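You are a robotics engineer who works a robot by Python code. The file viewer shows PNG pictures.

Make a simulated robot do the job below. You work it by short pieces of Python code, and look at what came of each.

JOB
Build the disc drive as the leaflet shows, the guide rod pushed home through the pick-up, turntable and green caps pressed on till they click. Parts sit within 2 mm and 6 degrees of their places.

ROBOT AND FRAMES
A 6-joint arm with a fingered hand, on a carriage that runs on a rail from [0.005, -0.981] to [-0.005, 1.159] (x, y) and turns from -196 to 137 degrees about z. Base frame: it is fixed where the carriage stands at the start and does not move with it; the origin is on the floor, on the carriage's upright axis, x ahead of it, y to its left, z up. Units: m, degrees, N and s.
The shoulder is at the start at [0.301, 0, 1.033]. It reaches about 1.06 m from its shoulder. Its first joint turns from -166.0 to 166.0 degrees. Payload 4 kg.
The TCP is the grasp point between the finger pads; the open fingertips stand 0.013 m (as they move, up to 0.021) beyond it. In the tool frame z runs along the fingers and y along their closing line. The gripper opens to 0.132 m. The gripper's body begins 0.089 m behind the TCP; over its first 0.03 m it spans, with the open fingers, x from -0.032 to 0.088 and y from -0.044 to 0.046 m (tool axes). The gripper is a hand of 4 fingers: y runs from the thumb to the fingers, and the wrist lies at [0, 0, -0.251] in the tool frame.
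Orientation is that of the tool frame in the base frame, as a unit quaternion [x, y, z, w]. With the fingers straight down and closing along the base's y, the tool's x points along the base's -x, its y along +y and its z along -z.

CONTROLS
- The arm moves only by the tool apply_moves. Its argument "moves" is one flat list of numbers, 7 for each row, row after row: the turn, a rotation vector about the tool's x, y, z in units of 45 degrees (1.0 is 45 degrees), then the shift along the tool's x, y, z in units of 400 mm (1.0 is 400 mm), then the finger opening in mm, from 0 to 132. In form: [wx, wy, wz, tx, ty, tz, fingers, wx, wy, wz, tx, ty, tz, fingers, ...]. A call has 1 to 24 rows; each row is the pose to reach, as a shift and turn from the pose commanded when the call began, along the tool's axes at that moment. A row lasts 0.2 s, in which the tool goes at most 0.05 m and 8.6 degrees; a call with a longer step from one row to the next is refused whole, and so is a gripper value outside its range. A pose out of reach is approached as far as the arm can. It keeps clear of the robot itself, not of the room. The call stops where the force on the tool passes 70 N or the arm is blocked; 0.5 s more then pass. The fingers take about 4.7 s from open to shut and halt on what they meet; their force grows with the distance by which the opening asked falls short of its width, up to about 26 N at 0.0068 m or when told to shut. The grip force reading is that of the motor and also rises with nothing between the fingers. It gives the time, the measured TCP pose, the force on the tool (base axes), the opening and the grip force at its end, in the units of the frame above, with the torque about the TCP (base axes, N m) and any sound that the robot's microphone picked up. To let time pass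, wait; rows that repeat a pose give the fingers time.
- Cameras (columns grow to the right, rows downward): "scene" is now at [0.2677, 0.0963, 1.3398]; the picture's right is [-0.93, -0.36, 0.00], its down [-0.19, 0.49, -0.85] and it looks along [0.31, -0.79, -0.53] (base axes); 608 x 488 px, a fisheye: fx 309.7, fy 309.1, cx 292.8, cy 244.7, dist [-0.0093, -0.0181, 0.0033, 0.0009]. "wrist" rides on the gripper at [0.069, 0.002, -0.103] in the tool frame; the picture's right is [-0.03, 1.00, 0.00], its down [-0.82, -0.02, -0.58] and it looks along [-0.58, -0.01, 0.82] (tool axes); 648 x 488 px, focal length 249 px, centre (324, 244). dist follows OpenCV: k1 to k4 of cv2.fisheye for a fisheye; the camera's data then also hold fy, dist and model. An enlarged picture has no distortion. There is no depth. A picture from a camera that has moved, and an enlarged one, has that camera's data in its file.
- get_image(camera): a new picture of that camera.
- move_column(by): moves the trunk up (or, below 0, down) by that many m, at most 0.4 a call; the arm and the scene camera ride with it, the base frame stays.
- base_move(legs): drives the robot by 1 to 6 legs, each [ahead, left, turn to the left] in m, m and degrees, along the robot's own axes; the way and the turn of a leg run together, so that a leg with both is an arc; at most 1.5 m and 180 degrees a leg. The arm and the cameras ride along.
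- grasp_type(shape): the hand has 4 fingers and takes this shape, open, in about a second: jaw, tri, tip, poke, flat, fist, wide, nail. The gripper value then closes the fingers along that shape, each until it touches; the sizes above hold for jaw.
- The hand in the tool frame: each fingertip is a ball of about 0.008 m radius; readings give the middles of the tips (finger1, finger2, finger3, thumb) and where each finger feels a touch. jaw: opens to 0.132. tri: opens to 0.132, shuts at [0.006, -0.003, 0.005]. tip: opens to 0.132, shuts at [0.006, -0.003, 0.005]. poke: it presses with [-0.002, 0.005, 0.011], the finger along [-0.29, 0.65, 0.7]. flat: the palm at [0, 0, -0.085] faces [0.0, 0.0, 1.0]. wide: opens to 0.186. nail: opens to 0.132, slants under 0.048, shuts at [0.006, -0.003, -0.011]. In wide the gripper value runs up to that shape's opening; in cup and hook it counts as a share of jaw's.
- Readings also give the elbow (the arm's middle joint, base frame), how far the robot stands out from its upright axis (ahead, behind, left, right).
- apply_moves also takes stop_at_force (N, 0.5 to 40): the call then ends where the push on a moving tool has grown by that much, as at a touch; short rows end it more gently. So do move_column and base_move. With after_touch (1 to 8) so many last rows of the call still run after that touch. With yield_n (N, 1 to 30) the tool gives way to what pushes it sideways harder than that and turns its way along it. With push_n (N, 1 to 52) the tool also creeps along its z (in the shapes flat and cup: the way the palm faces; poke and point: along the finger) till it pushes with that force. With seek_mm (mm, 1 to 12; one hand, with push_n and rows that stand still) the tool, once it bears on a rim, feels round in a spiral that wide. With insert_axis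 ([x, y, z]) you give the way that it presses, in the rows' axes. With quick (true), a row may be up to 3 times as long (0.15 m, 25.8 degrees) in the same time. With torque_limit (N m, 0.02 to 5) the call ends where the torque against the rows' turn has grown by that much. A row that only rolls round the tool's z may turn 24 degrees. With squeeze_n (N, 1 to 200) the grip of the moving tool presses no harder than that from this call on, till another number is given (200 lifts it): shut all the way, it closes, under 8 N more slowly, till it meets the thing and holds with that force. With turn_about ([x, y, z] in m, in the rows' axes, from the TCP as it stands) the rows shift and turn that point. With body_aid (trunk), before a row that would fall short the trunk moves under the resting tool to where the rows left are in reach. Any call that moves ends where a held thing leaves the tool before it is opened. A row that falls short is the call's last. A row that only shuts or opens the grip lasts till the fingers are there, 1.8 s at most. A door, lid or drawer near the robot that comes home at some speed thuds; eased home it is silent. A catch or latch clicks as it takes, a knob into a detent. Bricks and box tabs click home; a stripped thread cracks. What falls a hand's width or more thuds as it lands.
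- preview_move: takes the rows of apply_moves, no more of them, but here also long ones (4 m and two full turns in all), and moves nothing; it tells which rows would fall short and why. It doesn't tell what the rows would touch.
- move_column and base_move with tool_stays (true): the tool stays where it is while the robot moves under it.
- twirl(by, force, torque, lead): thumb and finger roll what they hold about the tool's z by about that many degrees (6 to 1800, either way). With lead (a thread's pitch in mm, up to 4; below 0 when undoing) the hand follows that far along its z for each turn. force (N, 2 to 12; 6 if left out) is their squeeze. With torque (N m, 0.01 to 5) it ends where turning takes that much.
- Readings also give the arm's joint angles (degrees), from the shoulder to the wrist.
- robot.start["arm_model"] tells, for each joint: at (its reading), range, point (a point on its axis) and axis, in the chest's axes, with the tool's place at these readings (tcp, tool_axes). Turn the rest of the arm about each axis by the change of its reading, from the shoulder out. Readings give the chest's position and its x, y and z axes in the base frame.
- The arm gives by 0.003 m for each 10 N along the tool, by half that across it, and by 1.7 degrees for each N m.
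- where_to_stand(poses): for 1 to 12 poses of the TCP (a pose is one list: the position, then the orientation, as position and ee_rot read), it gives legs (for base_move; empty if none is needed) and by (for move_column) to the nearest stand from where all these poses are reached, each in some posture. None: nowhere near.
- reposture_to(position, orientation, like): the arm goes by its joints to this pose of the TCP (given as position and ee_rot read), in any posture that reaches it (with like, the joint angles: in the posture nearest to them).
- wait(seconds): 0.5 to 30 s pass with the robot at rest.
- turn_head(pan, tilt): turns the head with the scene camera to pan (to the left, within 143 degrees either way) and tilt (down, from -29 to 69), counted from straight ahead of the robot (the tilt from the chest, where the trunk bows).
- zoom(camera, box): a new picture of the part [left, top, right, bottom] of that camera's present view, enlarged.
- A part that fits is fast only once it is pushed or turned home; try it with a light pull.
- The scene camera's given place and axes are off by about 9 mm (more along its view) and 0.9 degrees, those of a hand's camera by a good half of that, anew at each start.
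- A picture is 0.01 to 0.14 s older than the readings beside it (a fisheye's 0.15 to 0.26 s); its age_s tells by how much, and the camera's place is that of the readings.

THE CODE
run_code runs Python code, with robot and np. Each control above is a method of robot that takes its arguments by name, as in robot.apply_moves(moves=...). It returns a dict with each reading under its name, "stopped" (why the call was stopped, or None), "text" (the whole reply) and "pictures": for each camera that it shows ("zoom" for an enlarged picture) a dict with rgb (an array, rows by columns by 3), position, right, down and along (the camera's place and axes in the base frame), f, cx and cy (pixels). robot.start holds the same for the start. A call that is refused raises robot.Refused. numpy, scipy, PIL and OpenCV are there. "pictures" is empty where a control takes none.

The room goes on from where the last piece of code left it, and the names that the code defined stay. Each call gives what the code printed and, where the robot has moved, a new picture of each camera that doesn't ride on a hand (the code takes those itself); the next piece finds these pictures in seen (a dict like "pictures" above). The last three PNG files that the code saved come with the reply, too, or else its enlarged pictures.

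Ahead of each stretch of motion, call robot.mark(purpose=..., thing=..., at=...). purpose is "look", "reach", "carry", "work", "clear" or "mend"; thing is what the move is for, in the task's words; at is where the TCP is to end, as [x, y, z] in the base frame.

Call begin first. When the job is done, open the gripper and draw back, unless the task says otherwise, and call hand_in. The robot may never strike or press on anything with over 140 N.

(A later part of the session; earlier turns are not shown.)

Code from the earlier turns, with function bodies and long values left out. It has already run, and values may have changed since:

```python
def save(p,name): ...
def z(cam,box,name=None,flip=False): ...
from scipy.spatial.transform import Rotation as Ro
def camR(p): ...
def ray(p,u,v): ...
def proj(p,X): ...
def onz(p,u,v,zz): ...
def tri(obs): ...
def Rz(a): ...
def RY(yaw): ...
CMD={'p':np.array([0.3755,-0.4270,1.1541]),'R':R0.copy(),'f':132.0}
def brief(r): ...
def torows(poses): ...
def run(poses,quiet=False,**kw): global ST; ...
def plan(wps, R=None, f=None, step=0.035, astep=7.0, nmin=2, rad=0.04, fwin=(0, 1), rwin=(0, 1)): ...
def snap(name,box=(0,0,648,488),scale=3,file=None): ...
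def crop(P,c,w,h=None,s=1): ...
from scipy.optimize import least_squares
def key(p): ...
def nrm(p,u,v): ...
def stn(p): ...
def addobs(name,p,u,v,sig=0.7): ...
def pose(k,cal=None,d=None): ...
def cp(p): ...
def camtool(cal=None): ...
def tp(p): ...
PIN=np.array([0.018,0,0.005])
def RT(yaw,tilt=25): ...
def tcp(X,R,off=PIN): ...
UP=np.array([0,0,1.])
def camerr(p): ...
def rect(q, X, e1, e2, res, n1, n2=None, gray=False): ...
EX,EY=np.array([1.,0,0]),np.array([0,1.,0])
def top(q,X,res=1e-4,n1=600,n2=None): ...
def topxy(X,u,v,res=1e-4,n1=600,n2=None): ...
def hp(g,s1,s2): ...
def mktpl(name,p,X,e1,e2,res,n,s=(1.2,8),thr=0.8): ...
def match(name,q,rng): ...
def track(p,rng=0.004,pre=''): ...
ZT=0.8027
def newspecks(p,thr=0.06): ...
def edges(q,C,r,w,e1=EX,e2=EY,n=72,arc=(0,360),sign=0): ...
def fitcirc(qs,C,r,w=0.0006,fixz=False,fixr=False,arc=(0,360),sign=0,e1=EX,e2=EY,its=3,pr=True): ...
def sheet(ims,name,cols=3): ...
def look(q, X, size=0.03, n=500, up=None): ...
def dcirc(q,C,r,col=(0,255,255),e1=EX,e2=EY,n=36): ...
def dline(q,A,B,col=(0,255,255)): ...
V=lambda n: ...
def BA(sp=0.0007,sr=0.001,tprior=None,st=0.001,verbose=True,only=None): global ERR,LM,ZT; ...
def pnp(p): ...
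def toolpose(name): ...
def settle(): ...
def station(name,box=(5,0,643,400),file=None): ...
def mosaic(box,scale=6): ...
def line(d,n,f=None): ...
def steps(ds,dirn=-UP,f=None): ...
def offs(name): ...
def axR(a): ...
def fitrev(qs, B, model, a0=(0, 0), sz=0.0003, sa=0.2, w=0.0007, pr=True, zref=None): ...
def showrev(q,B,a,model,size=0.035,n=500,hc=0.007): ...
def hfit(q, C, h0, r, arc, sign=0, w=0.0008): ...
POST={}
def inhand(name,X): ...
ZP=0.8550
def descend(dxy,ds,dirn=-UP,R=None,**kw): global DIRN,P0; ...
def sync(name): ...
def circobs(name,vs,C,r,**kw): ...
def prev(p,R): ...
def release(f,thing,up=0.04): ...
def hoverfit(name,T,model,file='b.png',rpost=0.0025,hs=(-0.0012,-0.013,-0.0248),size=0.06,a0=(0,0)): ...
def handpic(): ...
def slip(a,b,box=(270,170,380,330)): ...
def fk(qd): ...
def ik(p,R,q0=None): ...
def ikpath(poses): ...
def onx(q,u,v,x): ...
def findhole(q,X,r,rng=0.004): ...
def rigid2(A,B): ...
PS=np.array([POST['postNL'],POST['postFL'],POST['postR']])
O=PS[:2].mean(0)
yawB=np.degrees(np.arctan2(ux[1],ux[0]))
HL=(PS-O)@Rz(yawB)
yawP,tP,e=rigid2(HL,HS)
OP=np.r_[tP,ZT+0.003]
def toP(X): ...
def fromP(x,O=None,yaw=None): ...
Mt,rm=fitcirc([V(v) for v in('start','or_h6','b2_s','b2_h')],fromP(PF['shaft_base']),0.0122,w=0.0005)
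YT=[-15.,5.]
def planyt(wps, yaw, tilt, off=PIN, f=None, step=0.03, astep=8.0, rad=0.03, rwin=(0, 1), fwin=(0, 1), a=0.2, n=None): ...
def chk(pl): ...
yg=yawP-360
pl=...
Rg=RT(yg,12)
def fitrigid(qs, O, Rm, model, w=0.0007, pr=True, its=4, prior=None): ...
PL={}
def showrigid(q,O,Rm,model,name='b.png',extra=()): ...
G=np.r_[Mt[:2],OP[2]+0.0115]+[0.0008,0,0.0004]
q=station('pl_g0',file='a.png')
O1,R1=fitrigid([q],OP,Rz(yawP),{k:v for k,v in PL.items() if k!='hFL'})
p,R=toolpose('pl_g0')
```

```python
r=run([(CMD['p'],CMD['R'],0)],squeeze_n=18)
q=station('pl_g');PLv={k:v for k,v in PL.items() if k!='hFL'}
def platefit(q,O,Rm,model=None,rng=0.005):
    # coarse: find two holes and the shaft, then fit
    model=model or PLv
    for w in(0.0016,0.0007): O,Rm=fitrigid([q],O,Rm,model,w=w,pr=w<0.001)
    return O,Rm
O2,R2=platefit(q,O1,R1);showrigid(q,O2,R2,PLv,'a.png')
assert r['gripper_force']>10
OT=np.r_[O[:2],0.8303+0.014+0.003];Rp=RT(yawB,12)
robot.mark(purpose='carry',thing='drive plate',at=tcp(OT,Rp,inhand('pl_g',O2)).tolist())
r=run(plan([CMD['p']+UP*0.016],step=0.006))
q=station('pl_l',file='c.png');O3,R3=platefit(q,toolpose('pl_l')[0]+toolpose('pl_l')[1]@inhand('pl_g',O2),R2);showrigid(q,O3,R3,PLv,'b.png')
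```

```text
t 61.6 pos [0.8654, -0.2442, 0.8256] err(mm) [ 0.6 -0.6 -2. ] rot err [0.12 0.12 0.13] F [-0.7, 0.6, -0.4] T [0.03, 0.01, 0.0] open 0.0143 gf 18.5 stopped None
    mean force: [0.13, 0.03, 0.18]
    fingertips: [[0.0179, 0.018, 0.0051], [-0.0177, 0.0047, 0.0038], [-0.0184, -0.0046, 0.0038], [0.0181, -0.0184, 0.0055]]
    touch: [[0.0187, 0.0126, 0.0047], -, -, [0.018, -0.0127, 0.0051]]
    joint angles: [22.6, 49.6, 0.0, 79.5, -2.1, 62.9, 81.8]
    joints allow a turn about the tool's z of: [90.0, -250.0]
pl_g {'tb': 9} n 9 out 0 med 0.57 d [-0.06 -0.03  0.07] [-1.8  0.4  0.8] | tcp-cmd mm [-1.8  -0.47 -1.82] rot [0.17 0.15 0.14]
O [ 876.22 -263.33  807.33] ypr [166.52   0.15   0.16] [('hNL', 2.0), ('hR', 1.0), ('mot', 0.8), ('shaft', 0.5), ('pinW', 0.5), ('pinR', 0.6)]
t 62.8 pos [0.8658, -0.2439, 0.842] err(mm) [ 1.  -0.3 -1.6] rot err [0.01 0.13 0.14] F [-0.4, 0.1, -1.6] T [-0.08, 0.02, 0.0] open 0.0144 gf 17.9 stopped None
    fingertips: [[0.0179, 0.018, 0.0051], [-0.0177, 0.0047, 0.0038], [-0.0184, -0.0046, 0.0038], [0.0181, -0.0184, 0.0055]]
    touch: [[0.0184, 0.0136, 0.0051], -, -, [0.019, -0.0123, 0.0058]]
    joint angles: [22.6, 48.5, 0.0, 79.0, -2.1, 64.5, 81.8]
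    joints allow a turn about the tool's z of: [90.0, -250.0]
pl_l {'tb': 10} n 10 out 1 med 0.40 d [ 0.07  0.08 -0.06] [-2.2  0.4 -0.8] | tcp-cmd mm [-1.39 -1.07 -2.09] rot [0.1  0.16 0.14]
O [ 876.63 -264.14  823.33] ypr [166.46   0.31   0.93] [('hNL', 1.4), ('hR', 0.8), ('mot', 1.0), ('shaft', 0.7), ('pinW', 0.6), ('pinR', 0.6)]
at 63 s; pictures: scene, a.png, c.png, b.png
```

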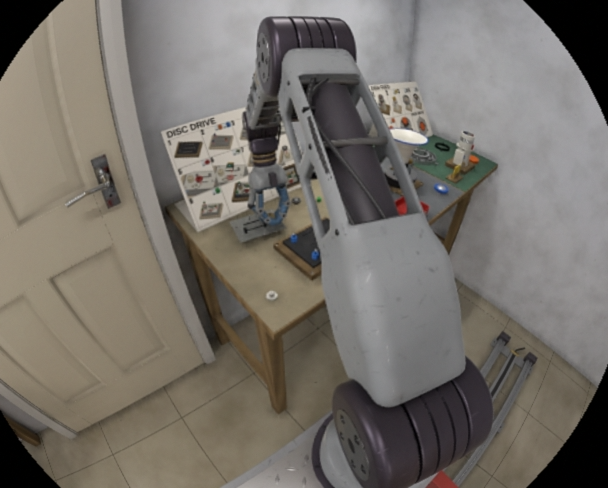

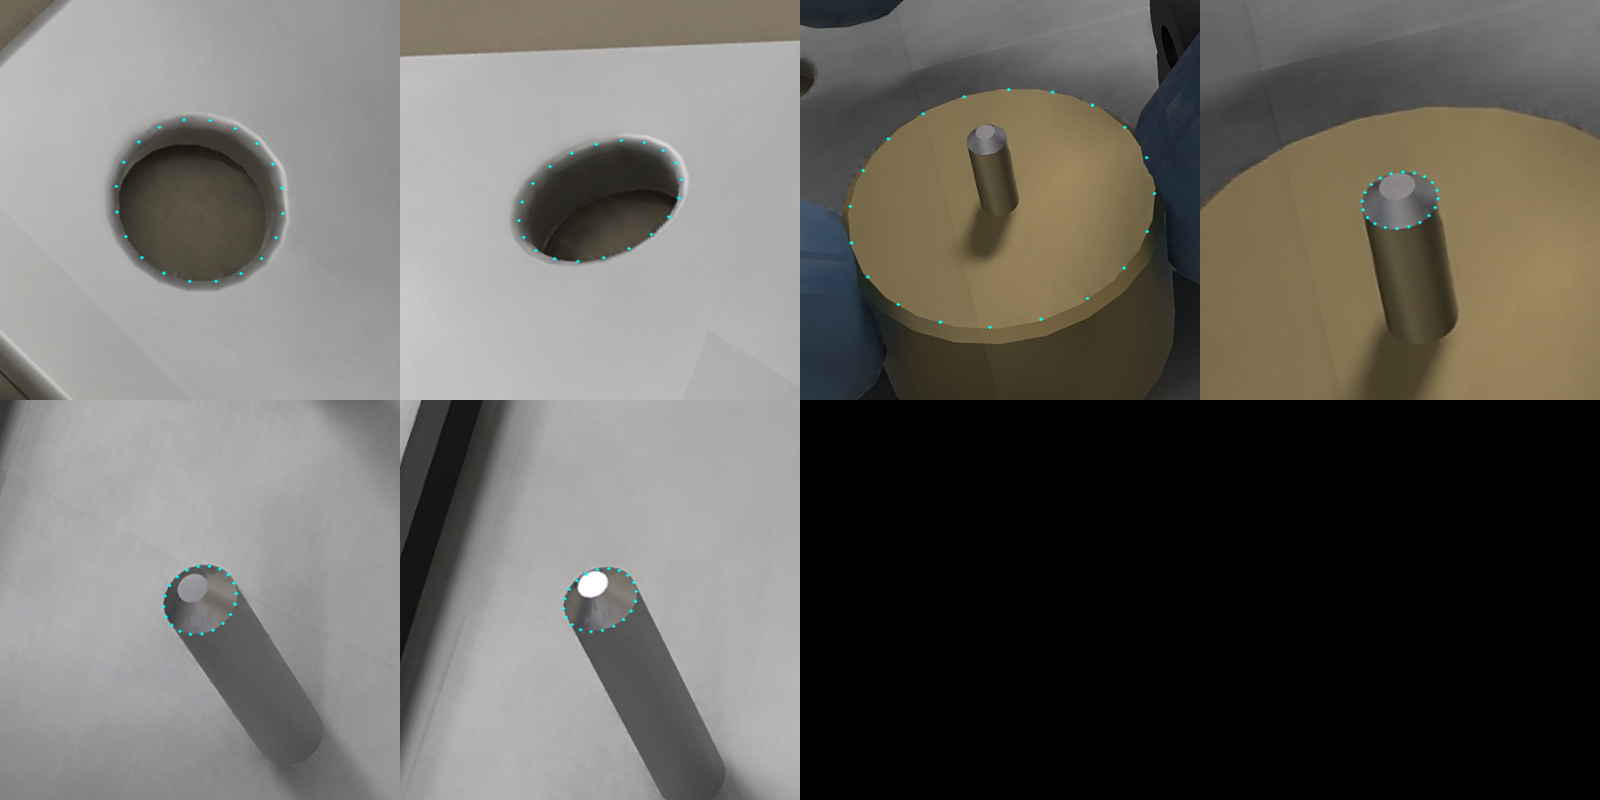

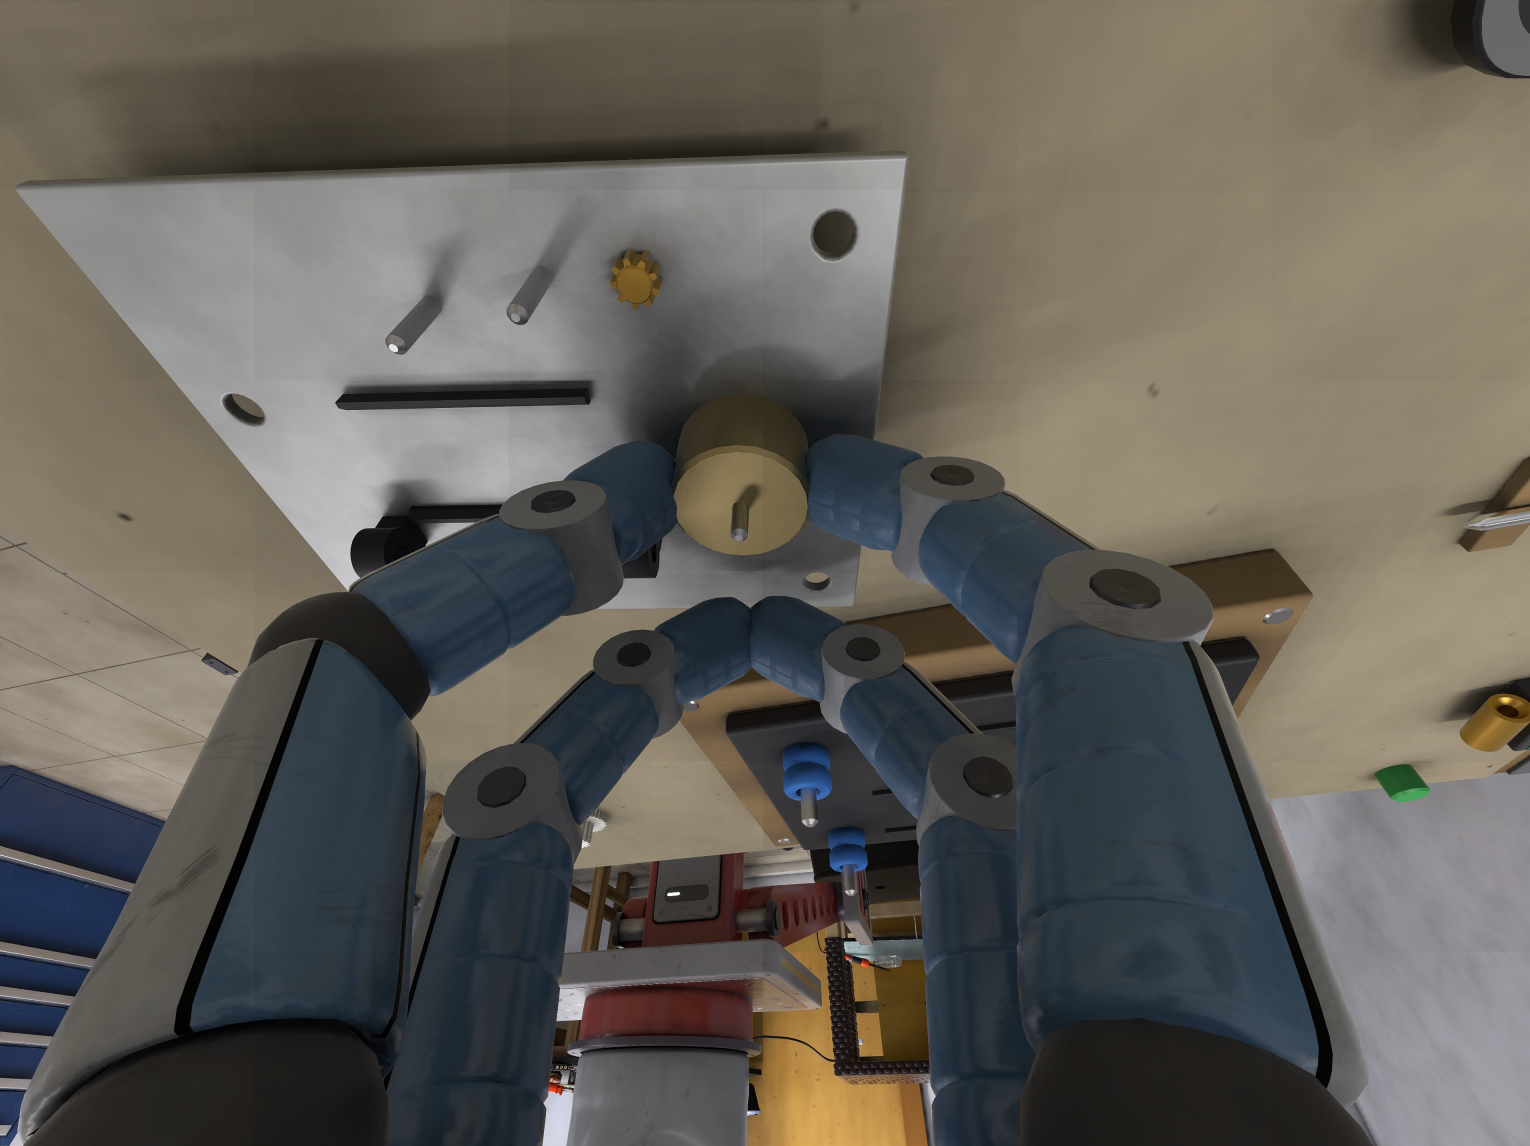

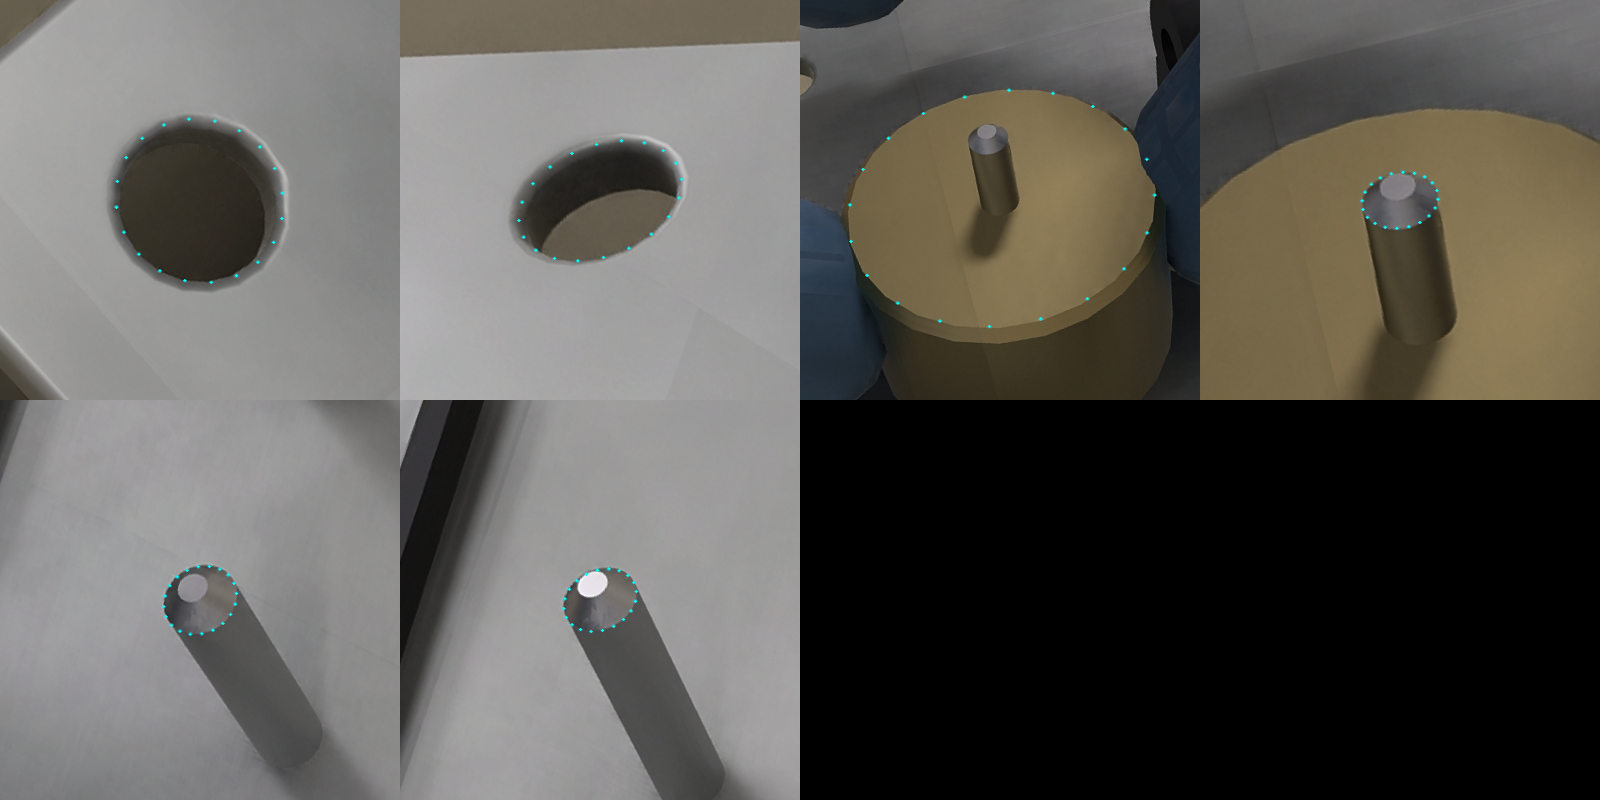

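```python
def torows(poses):
    rows=[];wp=np.zeros(3)
    for p,R,f in poses:
        w=Ro.from_matrix(CMD['R'].T@R).as_rotvec(degrees=True);n=np.linalg.norm(w)
        if n>90 and np.linalg.norm(w*(1-360/n)-wp)<np.linalg.norm(w-wp): w=w*(1-360/n)
        wp=w;t=CMD['R'].T@(np.array(p)-CMD['p'])/0.4
        rows+= [*map(float,w/45),*map(float,t),float(f)]
    return rows
OFF=inhand('pl_l',O3);RH=toolpose('pl_l')[1].T@R3
X0=CMD['p']+CMD['R']@PIN
Xe=tcp(np.r_[OT[:2],ZP+0.003+0.012],Rp,OFF)+Rp@PIN
pl=planyt([np.r_[X0[:2],0.898],np.r_[Xe[:2],0.898],Xe],yawB,12,a=0.05,n=24,rad=0.035)
chk(pl)
for p,R,f in pl:
    Op=p+R@OFF;Rq=R@RH;rel=(PS+UP*0.0013-Op)@Rq
    d=np.linalg.norm(rel-np.clip(rel,[-0.048,-0.119,-0.003],[0.05,0.01,0]),axis=1).min();print(round(d*1e3),end=' ')
    assert d>0.008
r=run(pl);YT[:]=[yawB,12]
q=station('pl_p',file='a.png');p,R=toolpose('pl_p');O4,R4=platefit(q,p+R@OFF,R@RH);showrigid(q,O4,R4,PLv,'b.png')
print('holes-posts mm',((O4+(HL-UP*0.003)@R4.T)-(PS+UP*0.0013))*1e3)
```

```text
rows 24 max step mm 11.828970339632082 deg 8.489369699771032
q end [  33.    23.1   -0.   119.4   13.9   28.1 -134.9    0. ] max dq [ 1.3  2.2  0.   3.5  4.4  3.4 13.2  0. ] min [  20.5   21.5   -0.    79.2  -16.1   26.8 -134.9    0. ] max [ 33.   48.1  -0.  119.9  13.9  64.4  78.9   0. ]
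every row is in reach
fingertips at the last pose, as now bent (base frame): [[0.726, -0.233, 0.878], [0.761, -0.246, 0.886], [0.761, -0.256, 0.886], [0.726, -0.269, 0.878]]
74 73 69 62 54 43 32 24 27 29 29 29 30 29 29 30 28 28 27 24 19 14 11 10 t 67.9 pos [0.7417, -0.2512, 0.886] err(mm) [-0.6  0.3 -2.2] rot err [-0.    0.07 -0.14] F [-0.2, -0.4, -1.9] T [0.03, 0.0, -0.01] open 0.0143 gf 18.5 stopped None
    fingertips: [[0.0179, 0.018, 0.0051], [-0.0177, 0.0047, 0.0038], [-0.0184, -0.0046, 0.0038], [0.0181, -0.0184, 0.0055]]
    touch: [[0.018, 0.0129, 0.0054], -, -, [0.0178, -0.0133, 0.0051]]
    joint angles: [32.9, 23.1, 0.0, 119.7, 14.1, 27.9, -134.9]
    joints allow a turn about the tool's z of: [300.0, -30.0]
pl_p {'tb': 22, 'lf': 48} n 68 out 3 med 0.26 d [-0.01 -0.01 -0.15] [-0.   0.6  0.5] | tcp-cmd mm [-0.91  0.33 -1.26] rot [-0.05 -0.02 -0.23]
O [ 724.01 -235.22  868.85] ypr [-0.27  0.29  1.03] [('hNL', 2.7), ('hR', 0.9), ('mot', 0.6), ('shaft', 0.6), ('pinW', 0.6), ('pinR', 0.3)]
holes-posts mm [[-0.9084  0.7261 11.1245]
 [-0.9101  0.1596 10.7507]
 [-1.7256  0.5486  8.947 ]]
at 68 s; pictures: scene, a.png, b.png
```

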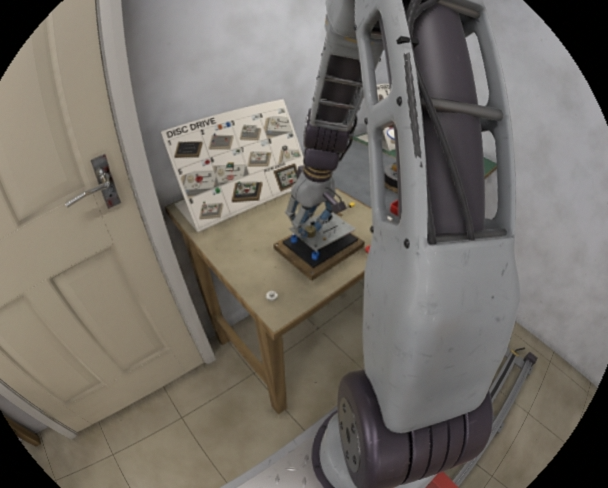

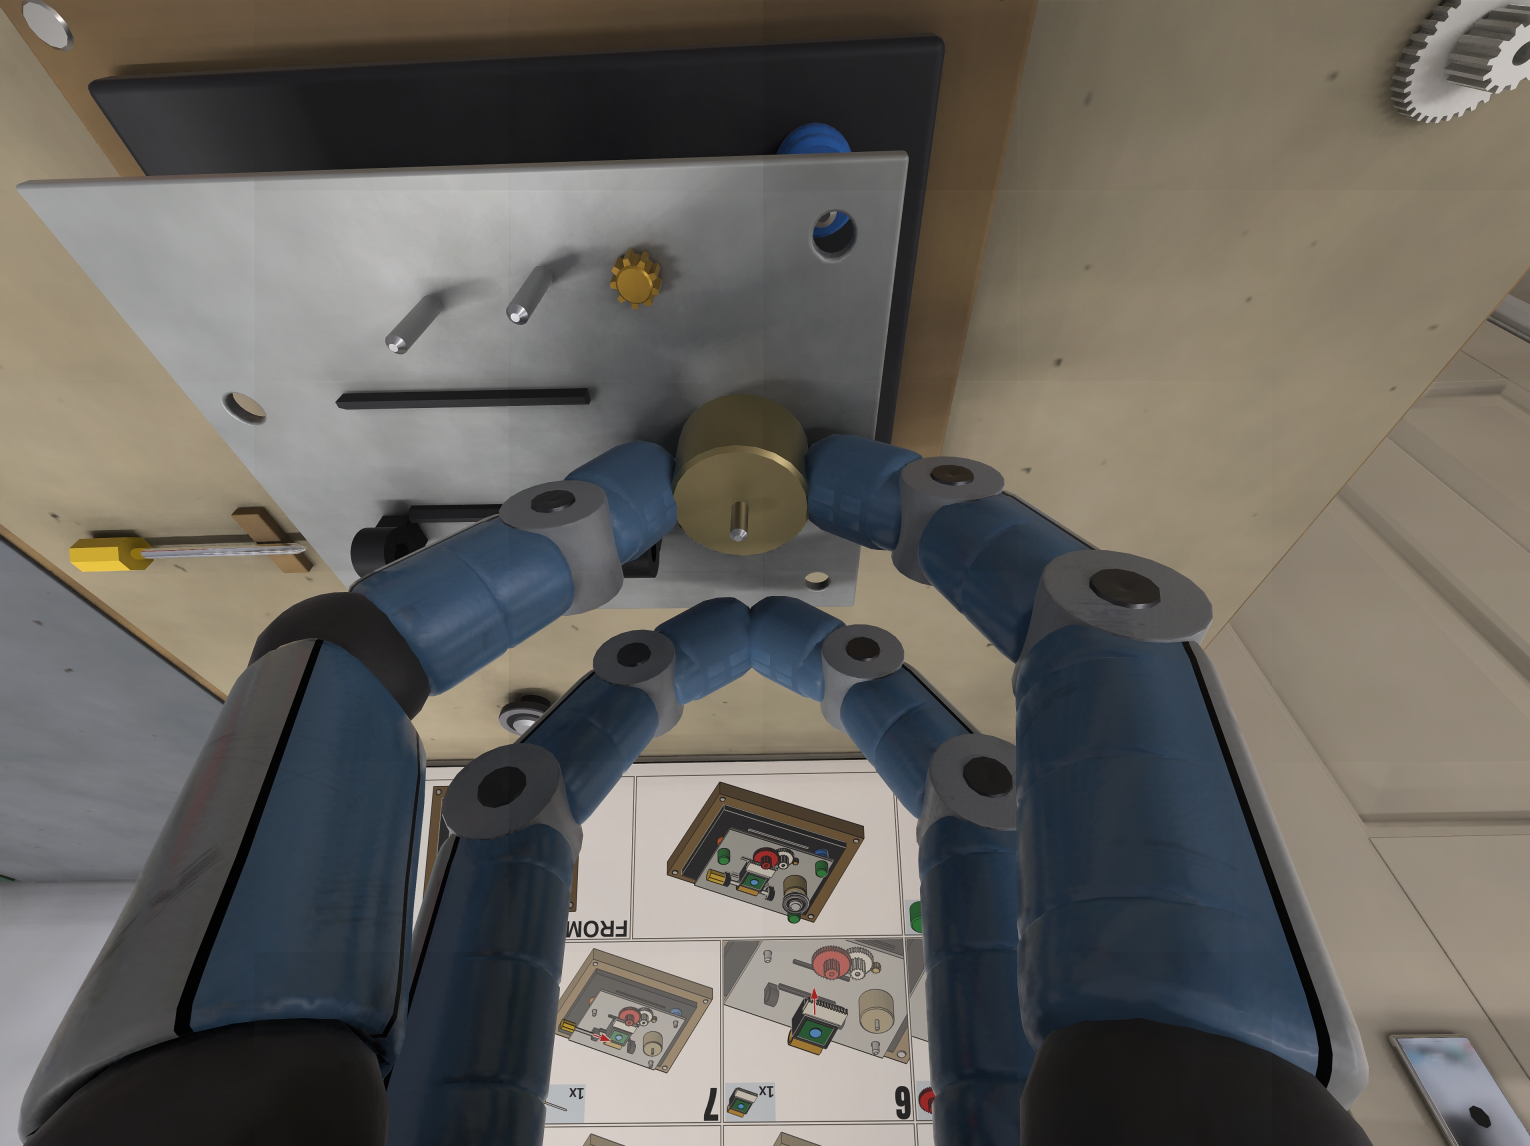

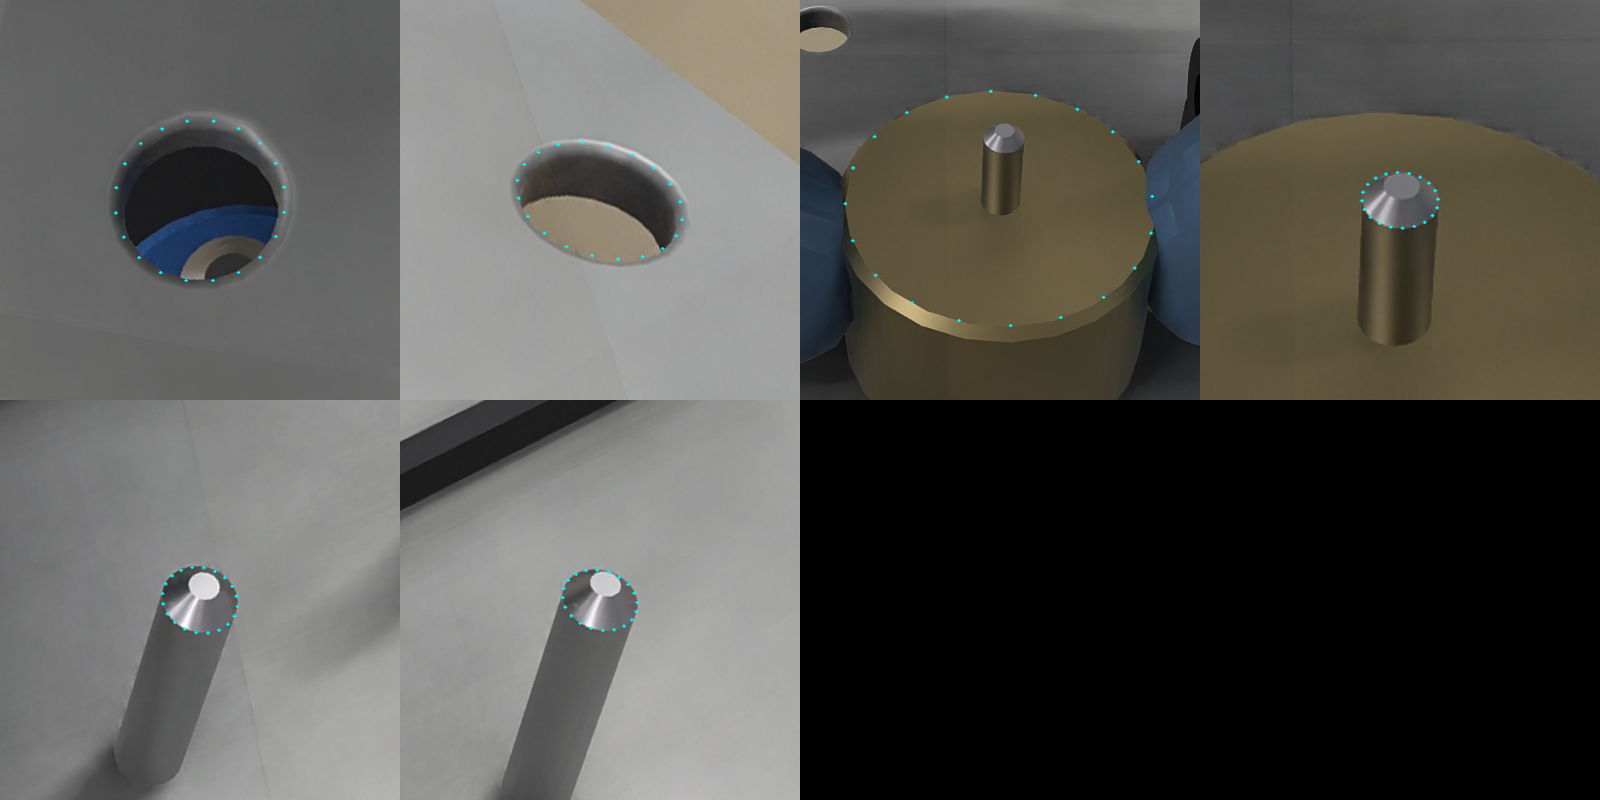

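```python
E0=np.array([-0.0003,0.0,-0.0005])
def aim(name,Ocur,Rcur,Odes,Rdes,E=None):
    # commanded pose that brings the held body to the wanted pose
    p,R=toolpose(name);off=R.T@(Ocur-p);dR=Rdes@Rcur.T
    return Odes-dR@R@off-(E0 if E is None else E), dR@CMD['R']
pc,Rc=aim('pl_p',O4,R4,np.r_[OT[:2],ZP+0.003+0.0015],Rz(yawB))
r=run(plan([pc],R=Rc,step=0.003))
q=station('pl_p2');p,R=toolpose('pl_p2');O5,R5=platefit(q,p+R@inhand('pl_p',O4),R@toolpose('pl_p')[1].T@R4);showrigid(q,O5,R5,PLv,'b.png',[(POST[n],0.0025) for n in POST])
print('holes-posts mm',((O5+(HL-UP*0.003)@R5.T)-(PS+UP*0.0013))*1e3)
```

```text
t 69.0 pos [0.743, -0.2494, 0.8777] err(mm) [ 0.4  1.7 -0.7] rot err [-0.18  0.    0.  ] F [0.9, 0.4, -1.2] T [0.04, 0.02, 0.02] open 0.0143 gf 17.8 stopped None
    fingertips: [[0.0179, 0.018, 0.0051], [-0.0177, 0.0047, 0.0038], [-0.0184, -0.0046, 0.0038], [0.0181, -0.0184, 0.0055]]
    touch: [[0.0181, 0.0137, 0.0051], -, -, [0.0188, -0.0132, 0.0045]]
    joint angles: [32.3, 23.8, 0.0, 120.5, 13.2, 25.3, -134.4]
    joints allow a turn about the tool's z of: [300.0, -30.0]
pl_p2 {'tb': 23, 'lf': 37} n 57 out 3 med 0.33 d [ 0.08  0.03 -0.07] [-0.1  0.7 -0.1] | tcp-cmd mm [ 0.12  0.31 -0.36] rot [-0.22  0.   -0.05]
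O [ 725.23 -235.38  859.63] ypr [ 0.31  0.05 -0.17] [('hNL', 2.5), ('hR', 1.1), ('mot', 0.8), ('shaft', 0.6), ('pinW', 0.7), ('pinR', 0.3)]
holes-posts mm [[0.3235 0.0989 1.7325]
 [0.3226 0.3258 1.6968]
 [0.6465 0.1794 2.0106]]
at 69 s; pictures: scene, b.png
```

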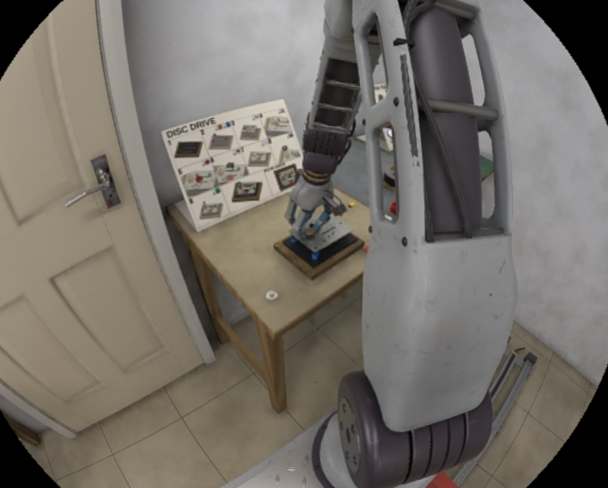

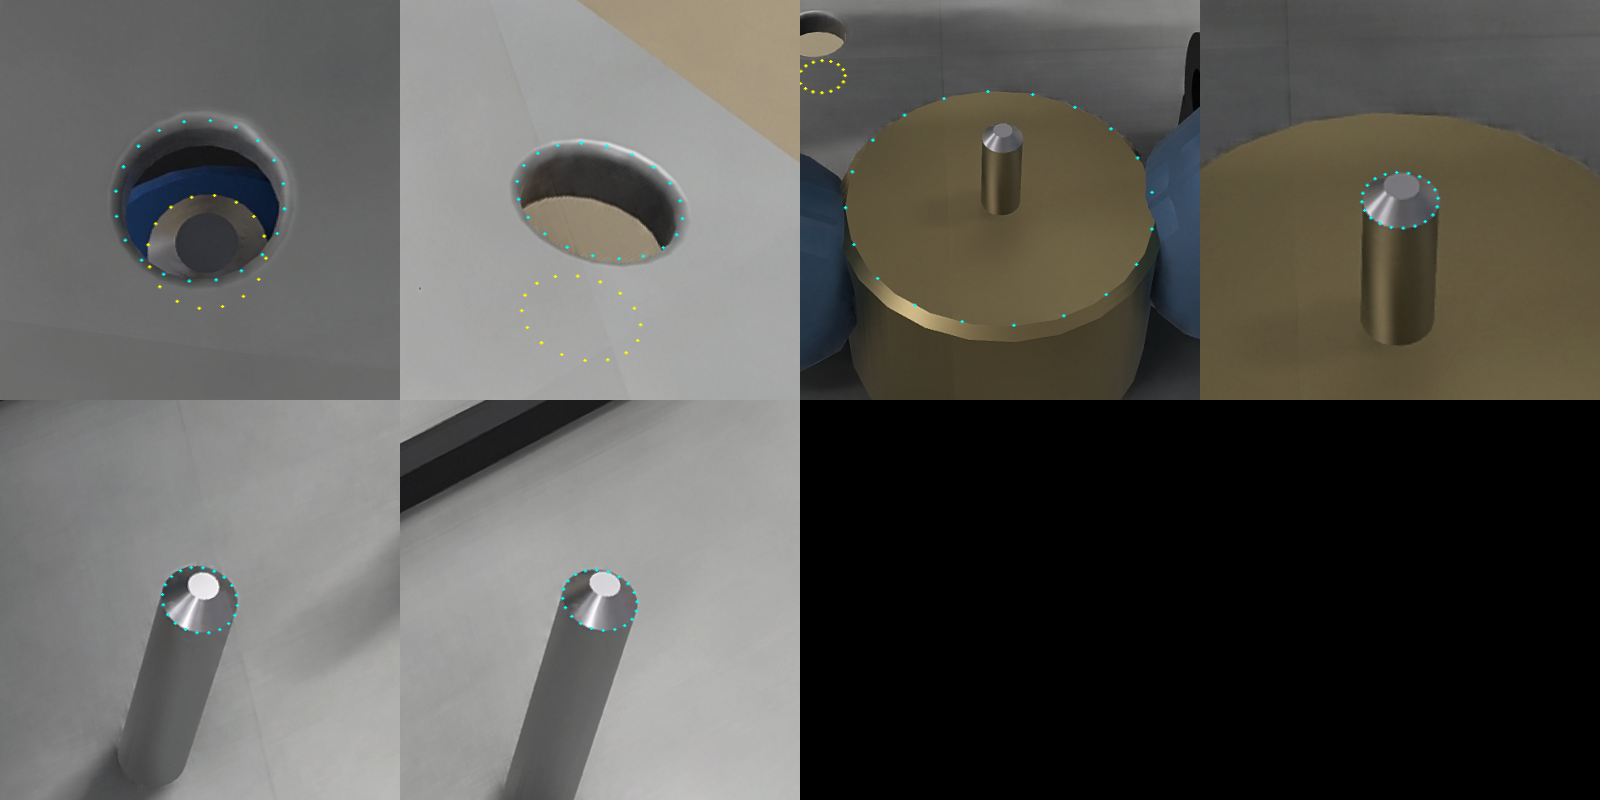

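```python
r=descend([-0.25,-0.15],[1,1,1,1,1.5,1.5,1.5,1.5,1.2,1,1,1,0.8,0.8],stop_at_force=4)
q=station('pl_s',file='a.png');sync('pl_s');p,R=toolpose('pl_s')
PLs={k:PL[k] for k in('mot','shaft','pinW','pinR','hNL','hR')}
O6,R6=fitrigid([q],p+R@inhand('pl_p2',O5),R@toolpose('pl_p2')[1].T@R5,PLs,w=0.0005);showrigid(q,O6,R6,PL,'b.png',[(POST[n],0.0025) for n in POST])
print('holes-posts mm',((O6+(HL-UP*0.003)@R6.T)-(PS+UP*0.0013))*1e3)
```

```text
t 72.2 pos [0.7423, -0.2507, 0.8646] err(mm) [0. 0. 0.] rot err [-0.16  0.12 -0.11] F [0.1, 0.8, 0.4] T [0.08, -0.01, 0.0] open 0.0149 gf 18.1 stopped stopped in row 13: the force on the tool changed by as much as was asked; the commanded pose now lies on the row's line, as far along as the tool got
    fingertips: [[0.0185, 0.0181, 0.0038], [-0.0177, 0.0047, 0.0038], [-0.0184, -0.0046, 0.0038], [0.0181, -0.0184, 0.0055]]
    touch: [[0.0185, 0.0129, 0.0048], -, -, [0.018, -0.0134, 0.0042]]
    joint angles: [32.4, 25.1, 0.0, 120.9, 14.0, 23.7, -135.3]
    joints allow a turn about the tool's z of: [310.0, -30.0]
    stopped in row 13: the force on the tool changed by as much as was asked; the commanded pose now lies on the row's line, as far along as the tool got
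pl_s {'tb': 19, 'lf': 41} n 58 out 2 med 0.29 d [ 0.04 -0.03 -0.03] [-0.1 -0.4  0.4] | tcp-cmd mm [-0.21  0.03  0.16] rot [-0.25  0.09 -0.08]
O [ 724.77 -235.81  847.11] ypr [0.25 0.24 0.01] [('mot', 0.9), ('shaft', 0.3), ('pinW', 0.3), ('pinR', 0.4), ('hNL', 1.6), ('hR', 0.8)]
holes-posts mm [[ -0.149   -0.2728 -10.6609]
 [ -0.1502  -0.1334 -10.9562]
 [  0.0489  -0.2238 -10.8241]]
at 72 s; pictures: scene, a.png, b.png
```

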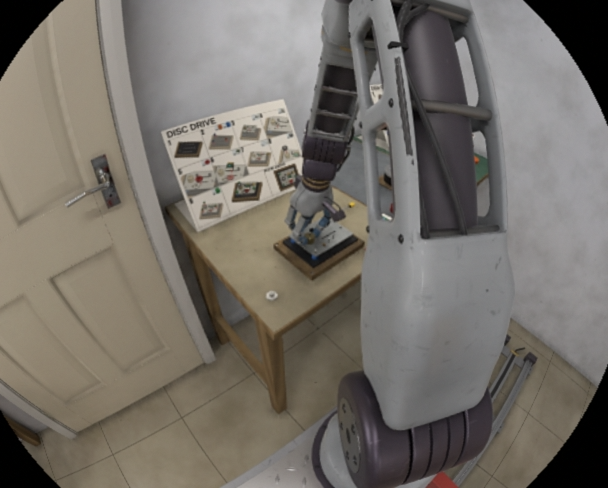

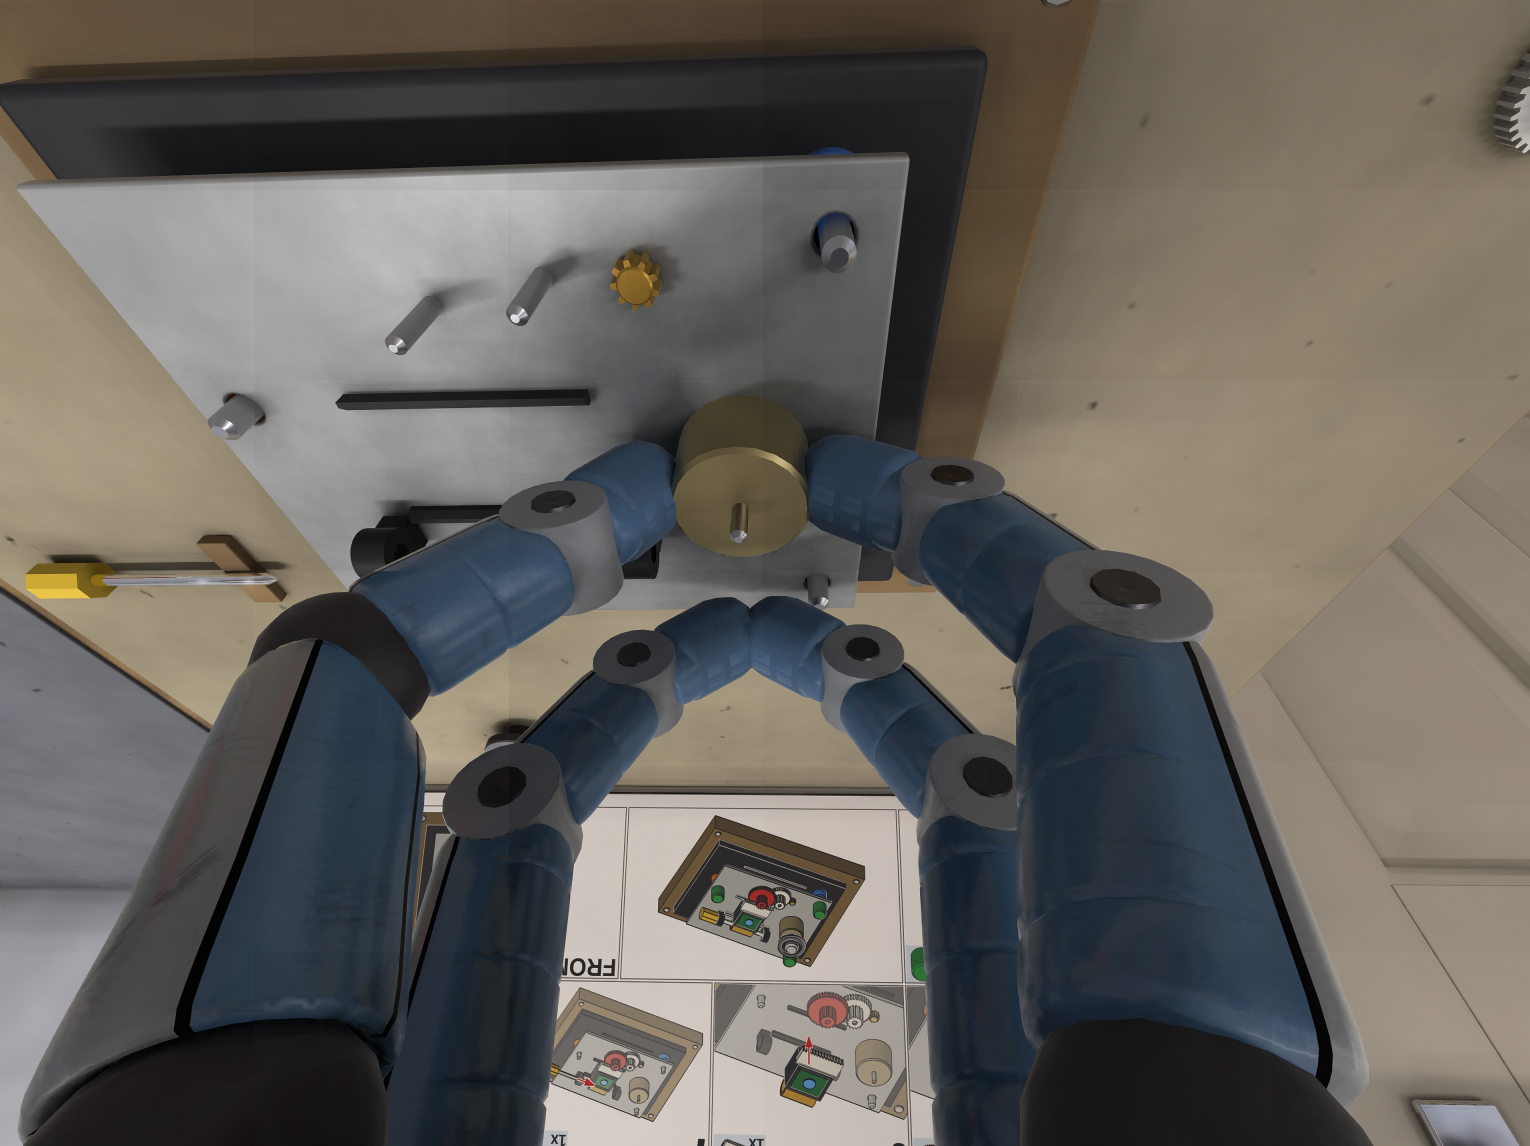

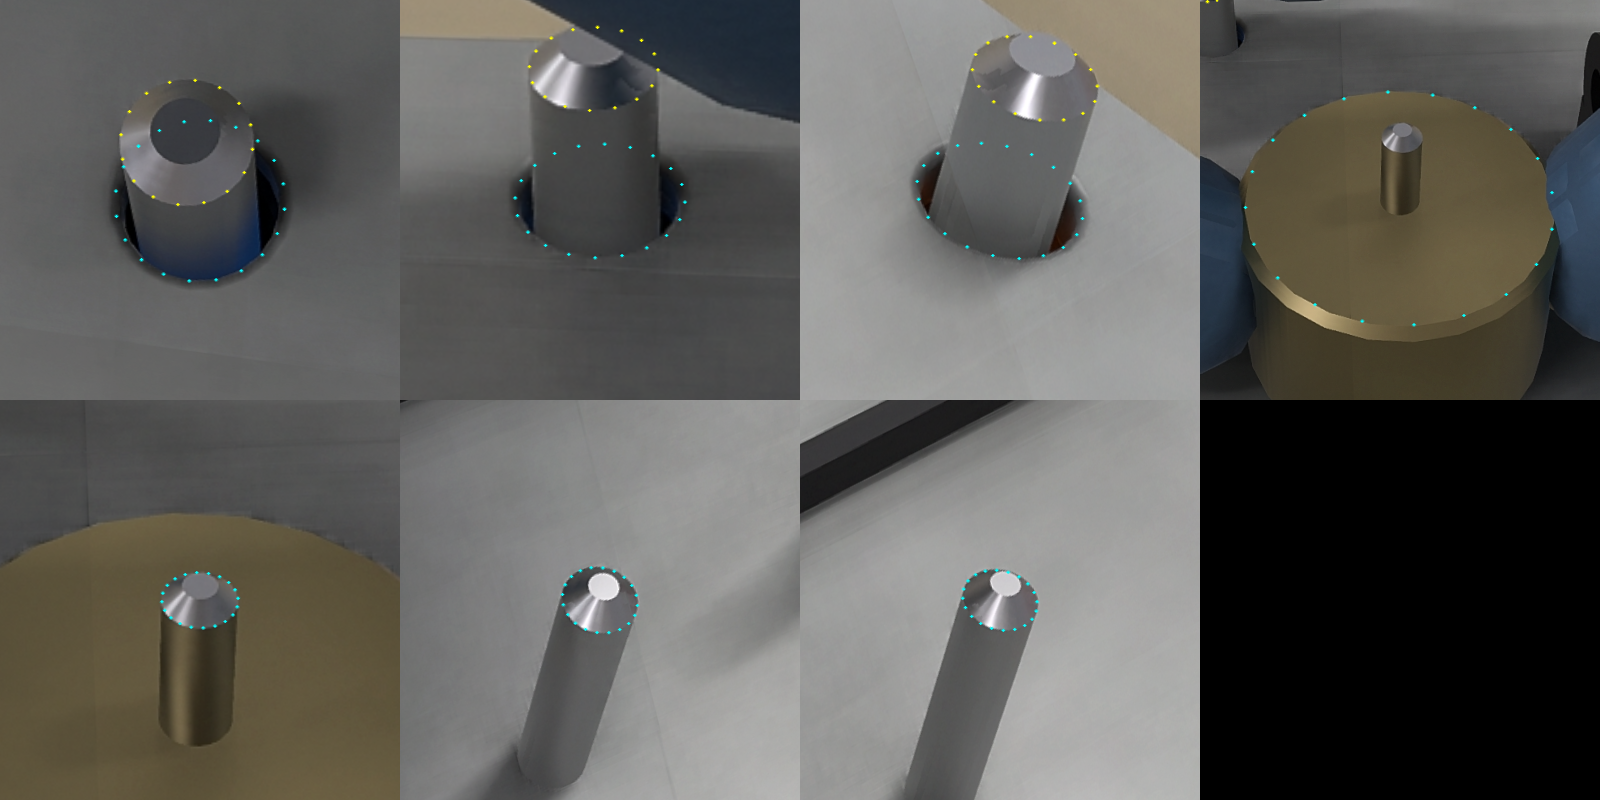

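```python
Rg=RT(-50,8);G=np.r_[0.6741,-0.0996,ZT+0.0128]
CMD['f']=33
X0=CMD['p']+CMD['R']@PIN
pl=planyt([X0+UP*0.04,np.r_[G[:2],0.885],G+UP*0.018],-50,8,f=21,step=0.024,rad=0.025,rwin=(0.2,0.92),fwin=(0.35,0.7));CMD['f']=0
chk(pl);print([(p+R@PIN).round(3) for p,R,f in pl[:7]])
release(33,'drive plate')
robot.mark(purpose='reach',thing='white gear',at=tcp(G,Rg).tolist())
r=run(pl);YT[:]=[-50,8]
q=station('w_h',file='a.png')
Xw,rw=fitcirc([q,V('way1_6'),V('b2_s')],findhole(q,np.r_[G[:2],ZT+0.014],0.00183),0.00183,sign=1);print(Xw[2]-ZT)
l=look(q,Xw-UP*0.006,0.04,800);dcirc(l,Xw,rw);dcirc(l,Xw,0.006);dcirc(l,Xw-UP*0.01,0.0125);save(l,'b.png')
```

```text
rows 14 max step mm 20.905754816207388 deg 6.238053084402833
q end [ 13.5  19.9   0.  136.1 -15.4  18.2 -39.1   0. ] max dq [ 2.9  2.4  0.   2.8  3.9  2.1 12.4  0. ] min [  13.5   13.6    0.   119.5  -15.4   18.2 -136.4    0. ] max [ 33.   25.1   0.  136.1  15.3  28.8 -39.1   0. ]
every row is in reach
fingertips at the last pose, as now bent (base frame): [[0.688, -0.088, 0.835], [0.701, -0.123, 0.84], [0.693, -0.13, 0.84], [0.661, -0.111, 0.834]]
[array([ 0.726, -0.252,  0.86 ]), array([ 0.726, -0.252,  0.87 ]), array([ 0.725, -0.249,  0.885]), array([ 0.719, -0.233,  0.895]), array([ 0.712, -0.212,  0.894]), array([ 0.705, -0.191,  0.892]), array([ 0.698, -0.17 ,  0.891])]
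t 76.9 pos [0.6843, -0.1119, 0.8397] err(mm) [-0.8  0.8 -2.7] rot err [-0.05  0.06  0.2 ] F [-0.9, 0.4, 0.3] T [0.03, -0.02, 0.01] open 0.0213 gf 0.1 stopped None
    fingertips: [[0.0179, 0.0185, 0.0041], [-0.0182, 0.0179, 0.005], [-0.0186, -0.0179, 0.0048], [0.0185, -0.0186, 0.0046]]
    joint angles: [13.1, 20.0, 0.0, 136.2, -16.3, 18.1, -38.0]
    joints allow a turn about the tool's z of: [210.0, -130.0]
w_h {'tb': 18, 'lf': 24} n 41 out 0 med 0.28 d [-0.05  0.03  0.  ] [0.2 0.2 0.3] | tcp-cmd mm [-1.01  0.45 -1.61] rot [-0.25  0.18  0.12]
circle [ 0.6743 -0.0995  0.8182] r mm 1.85 med px 0.16
0.014068093073672516
at 77 s; pictures: scene, a.png, b.png
```

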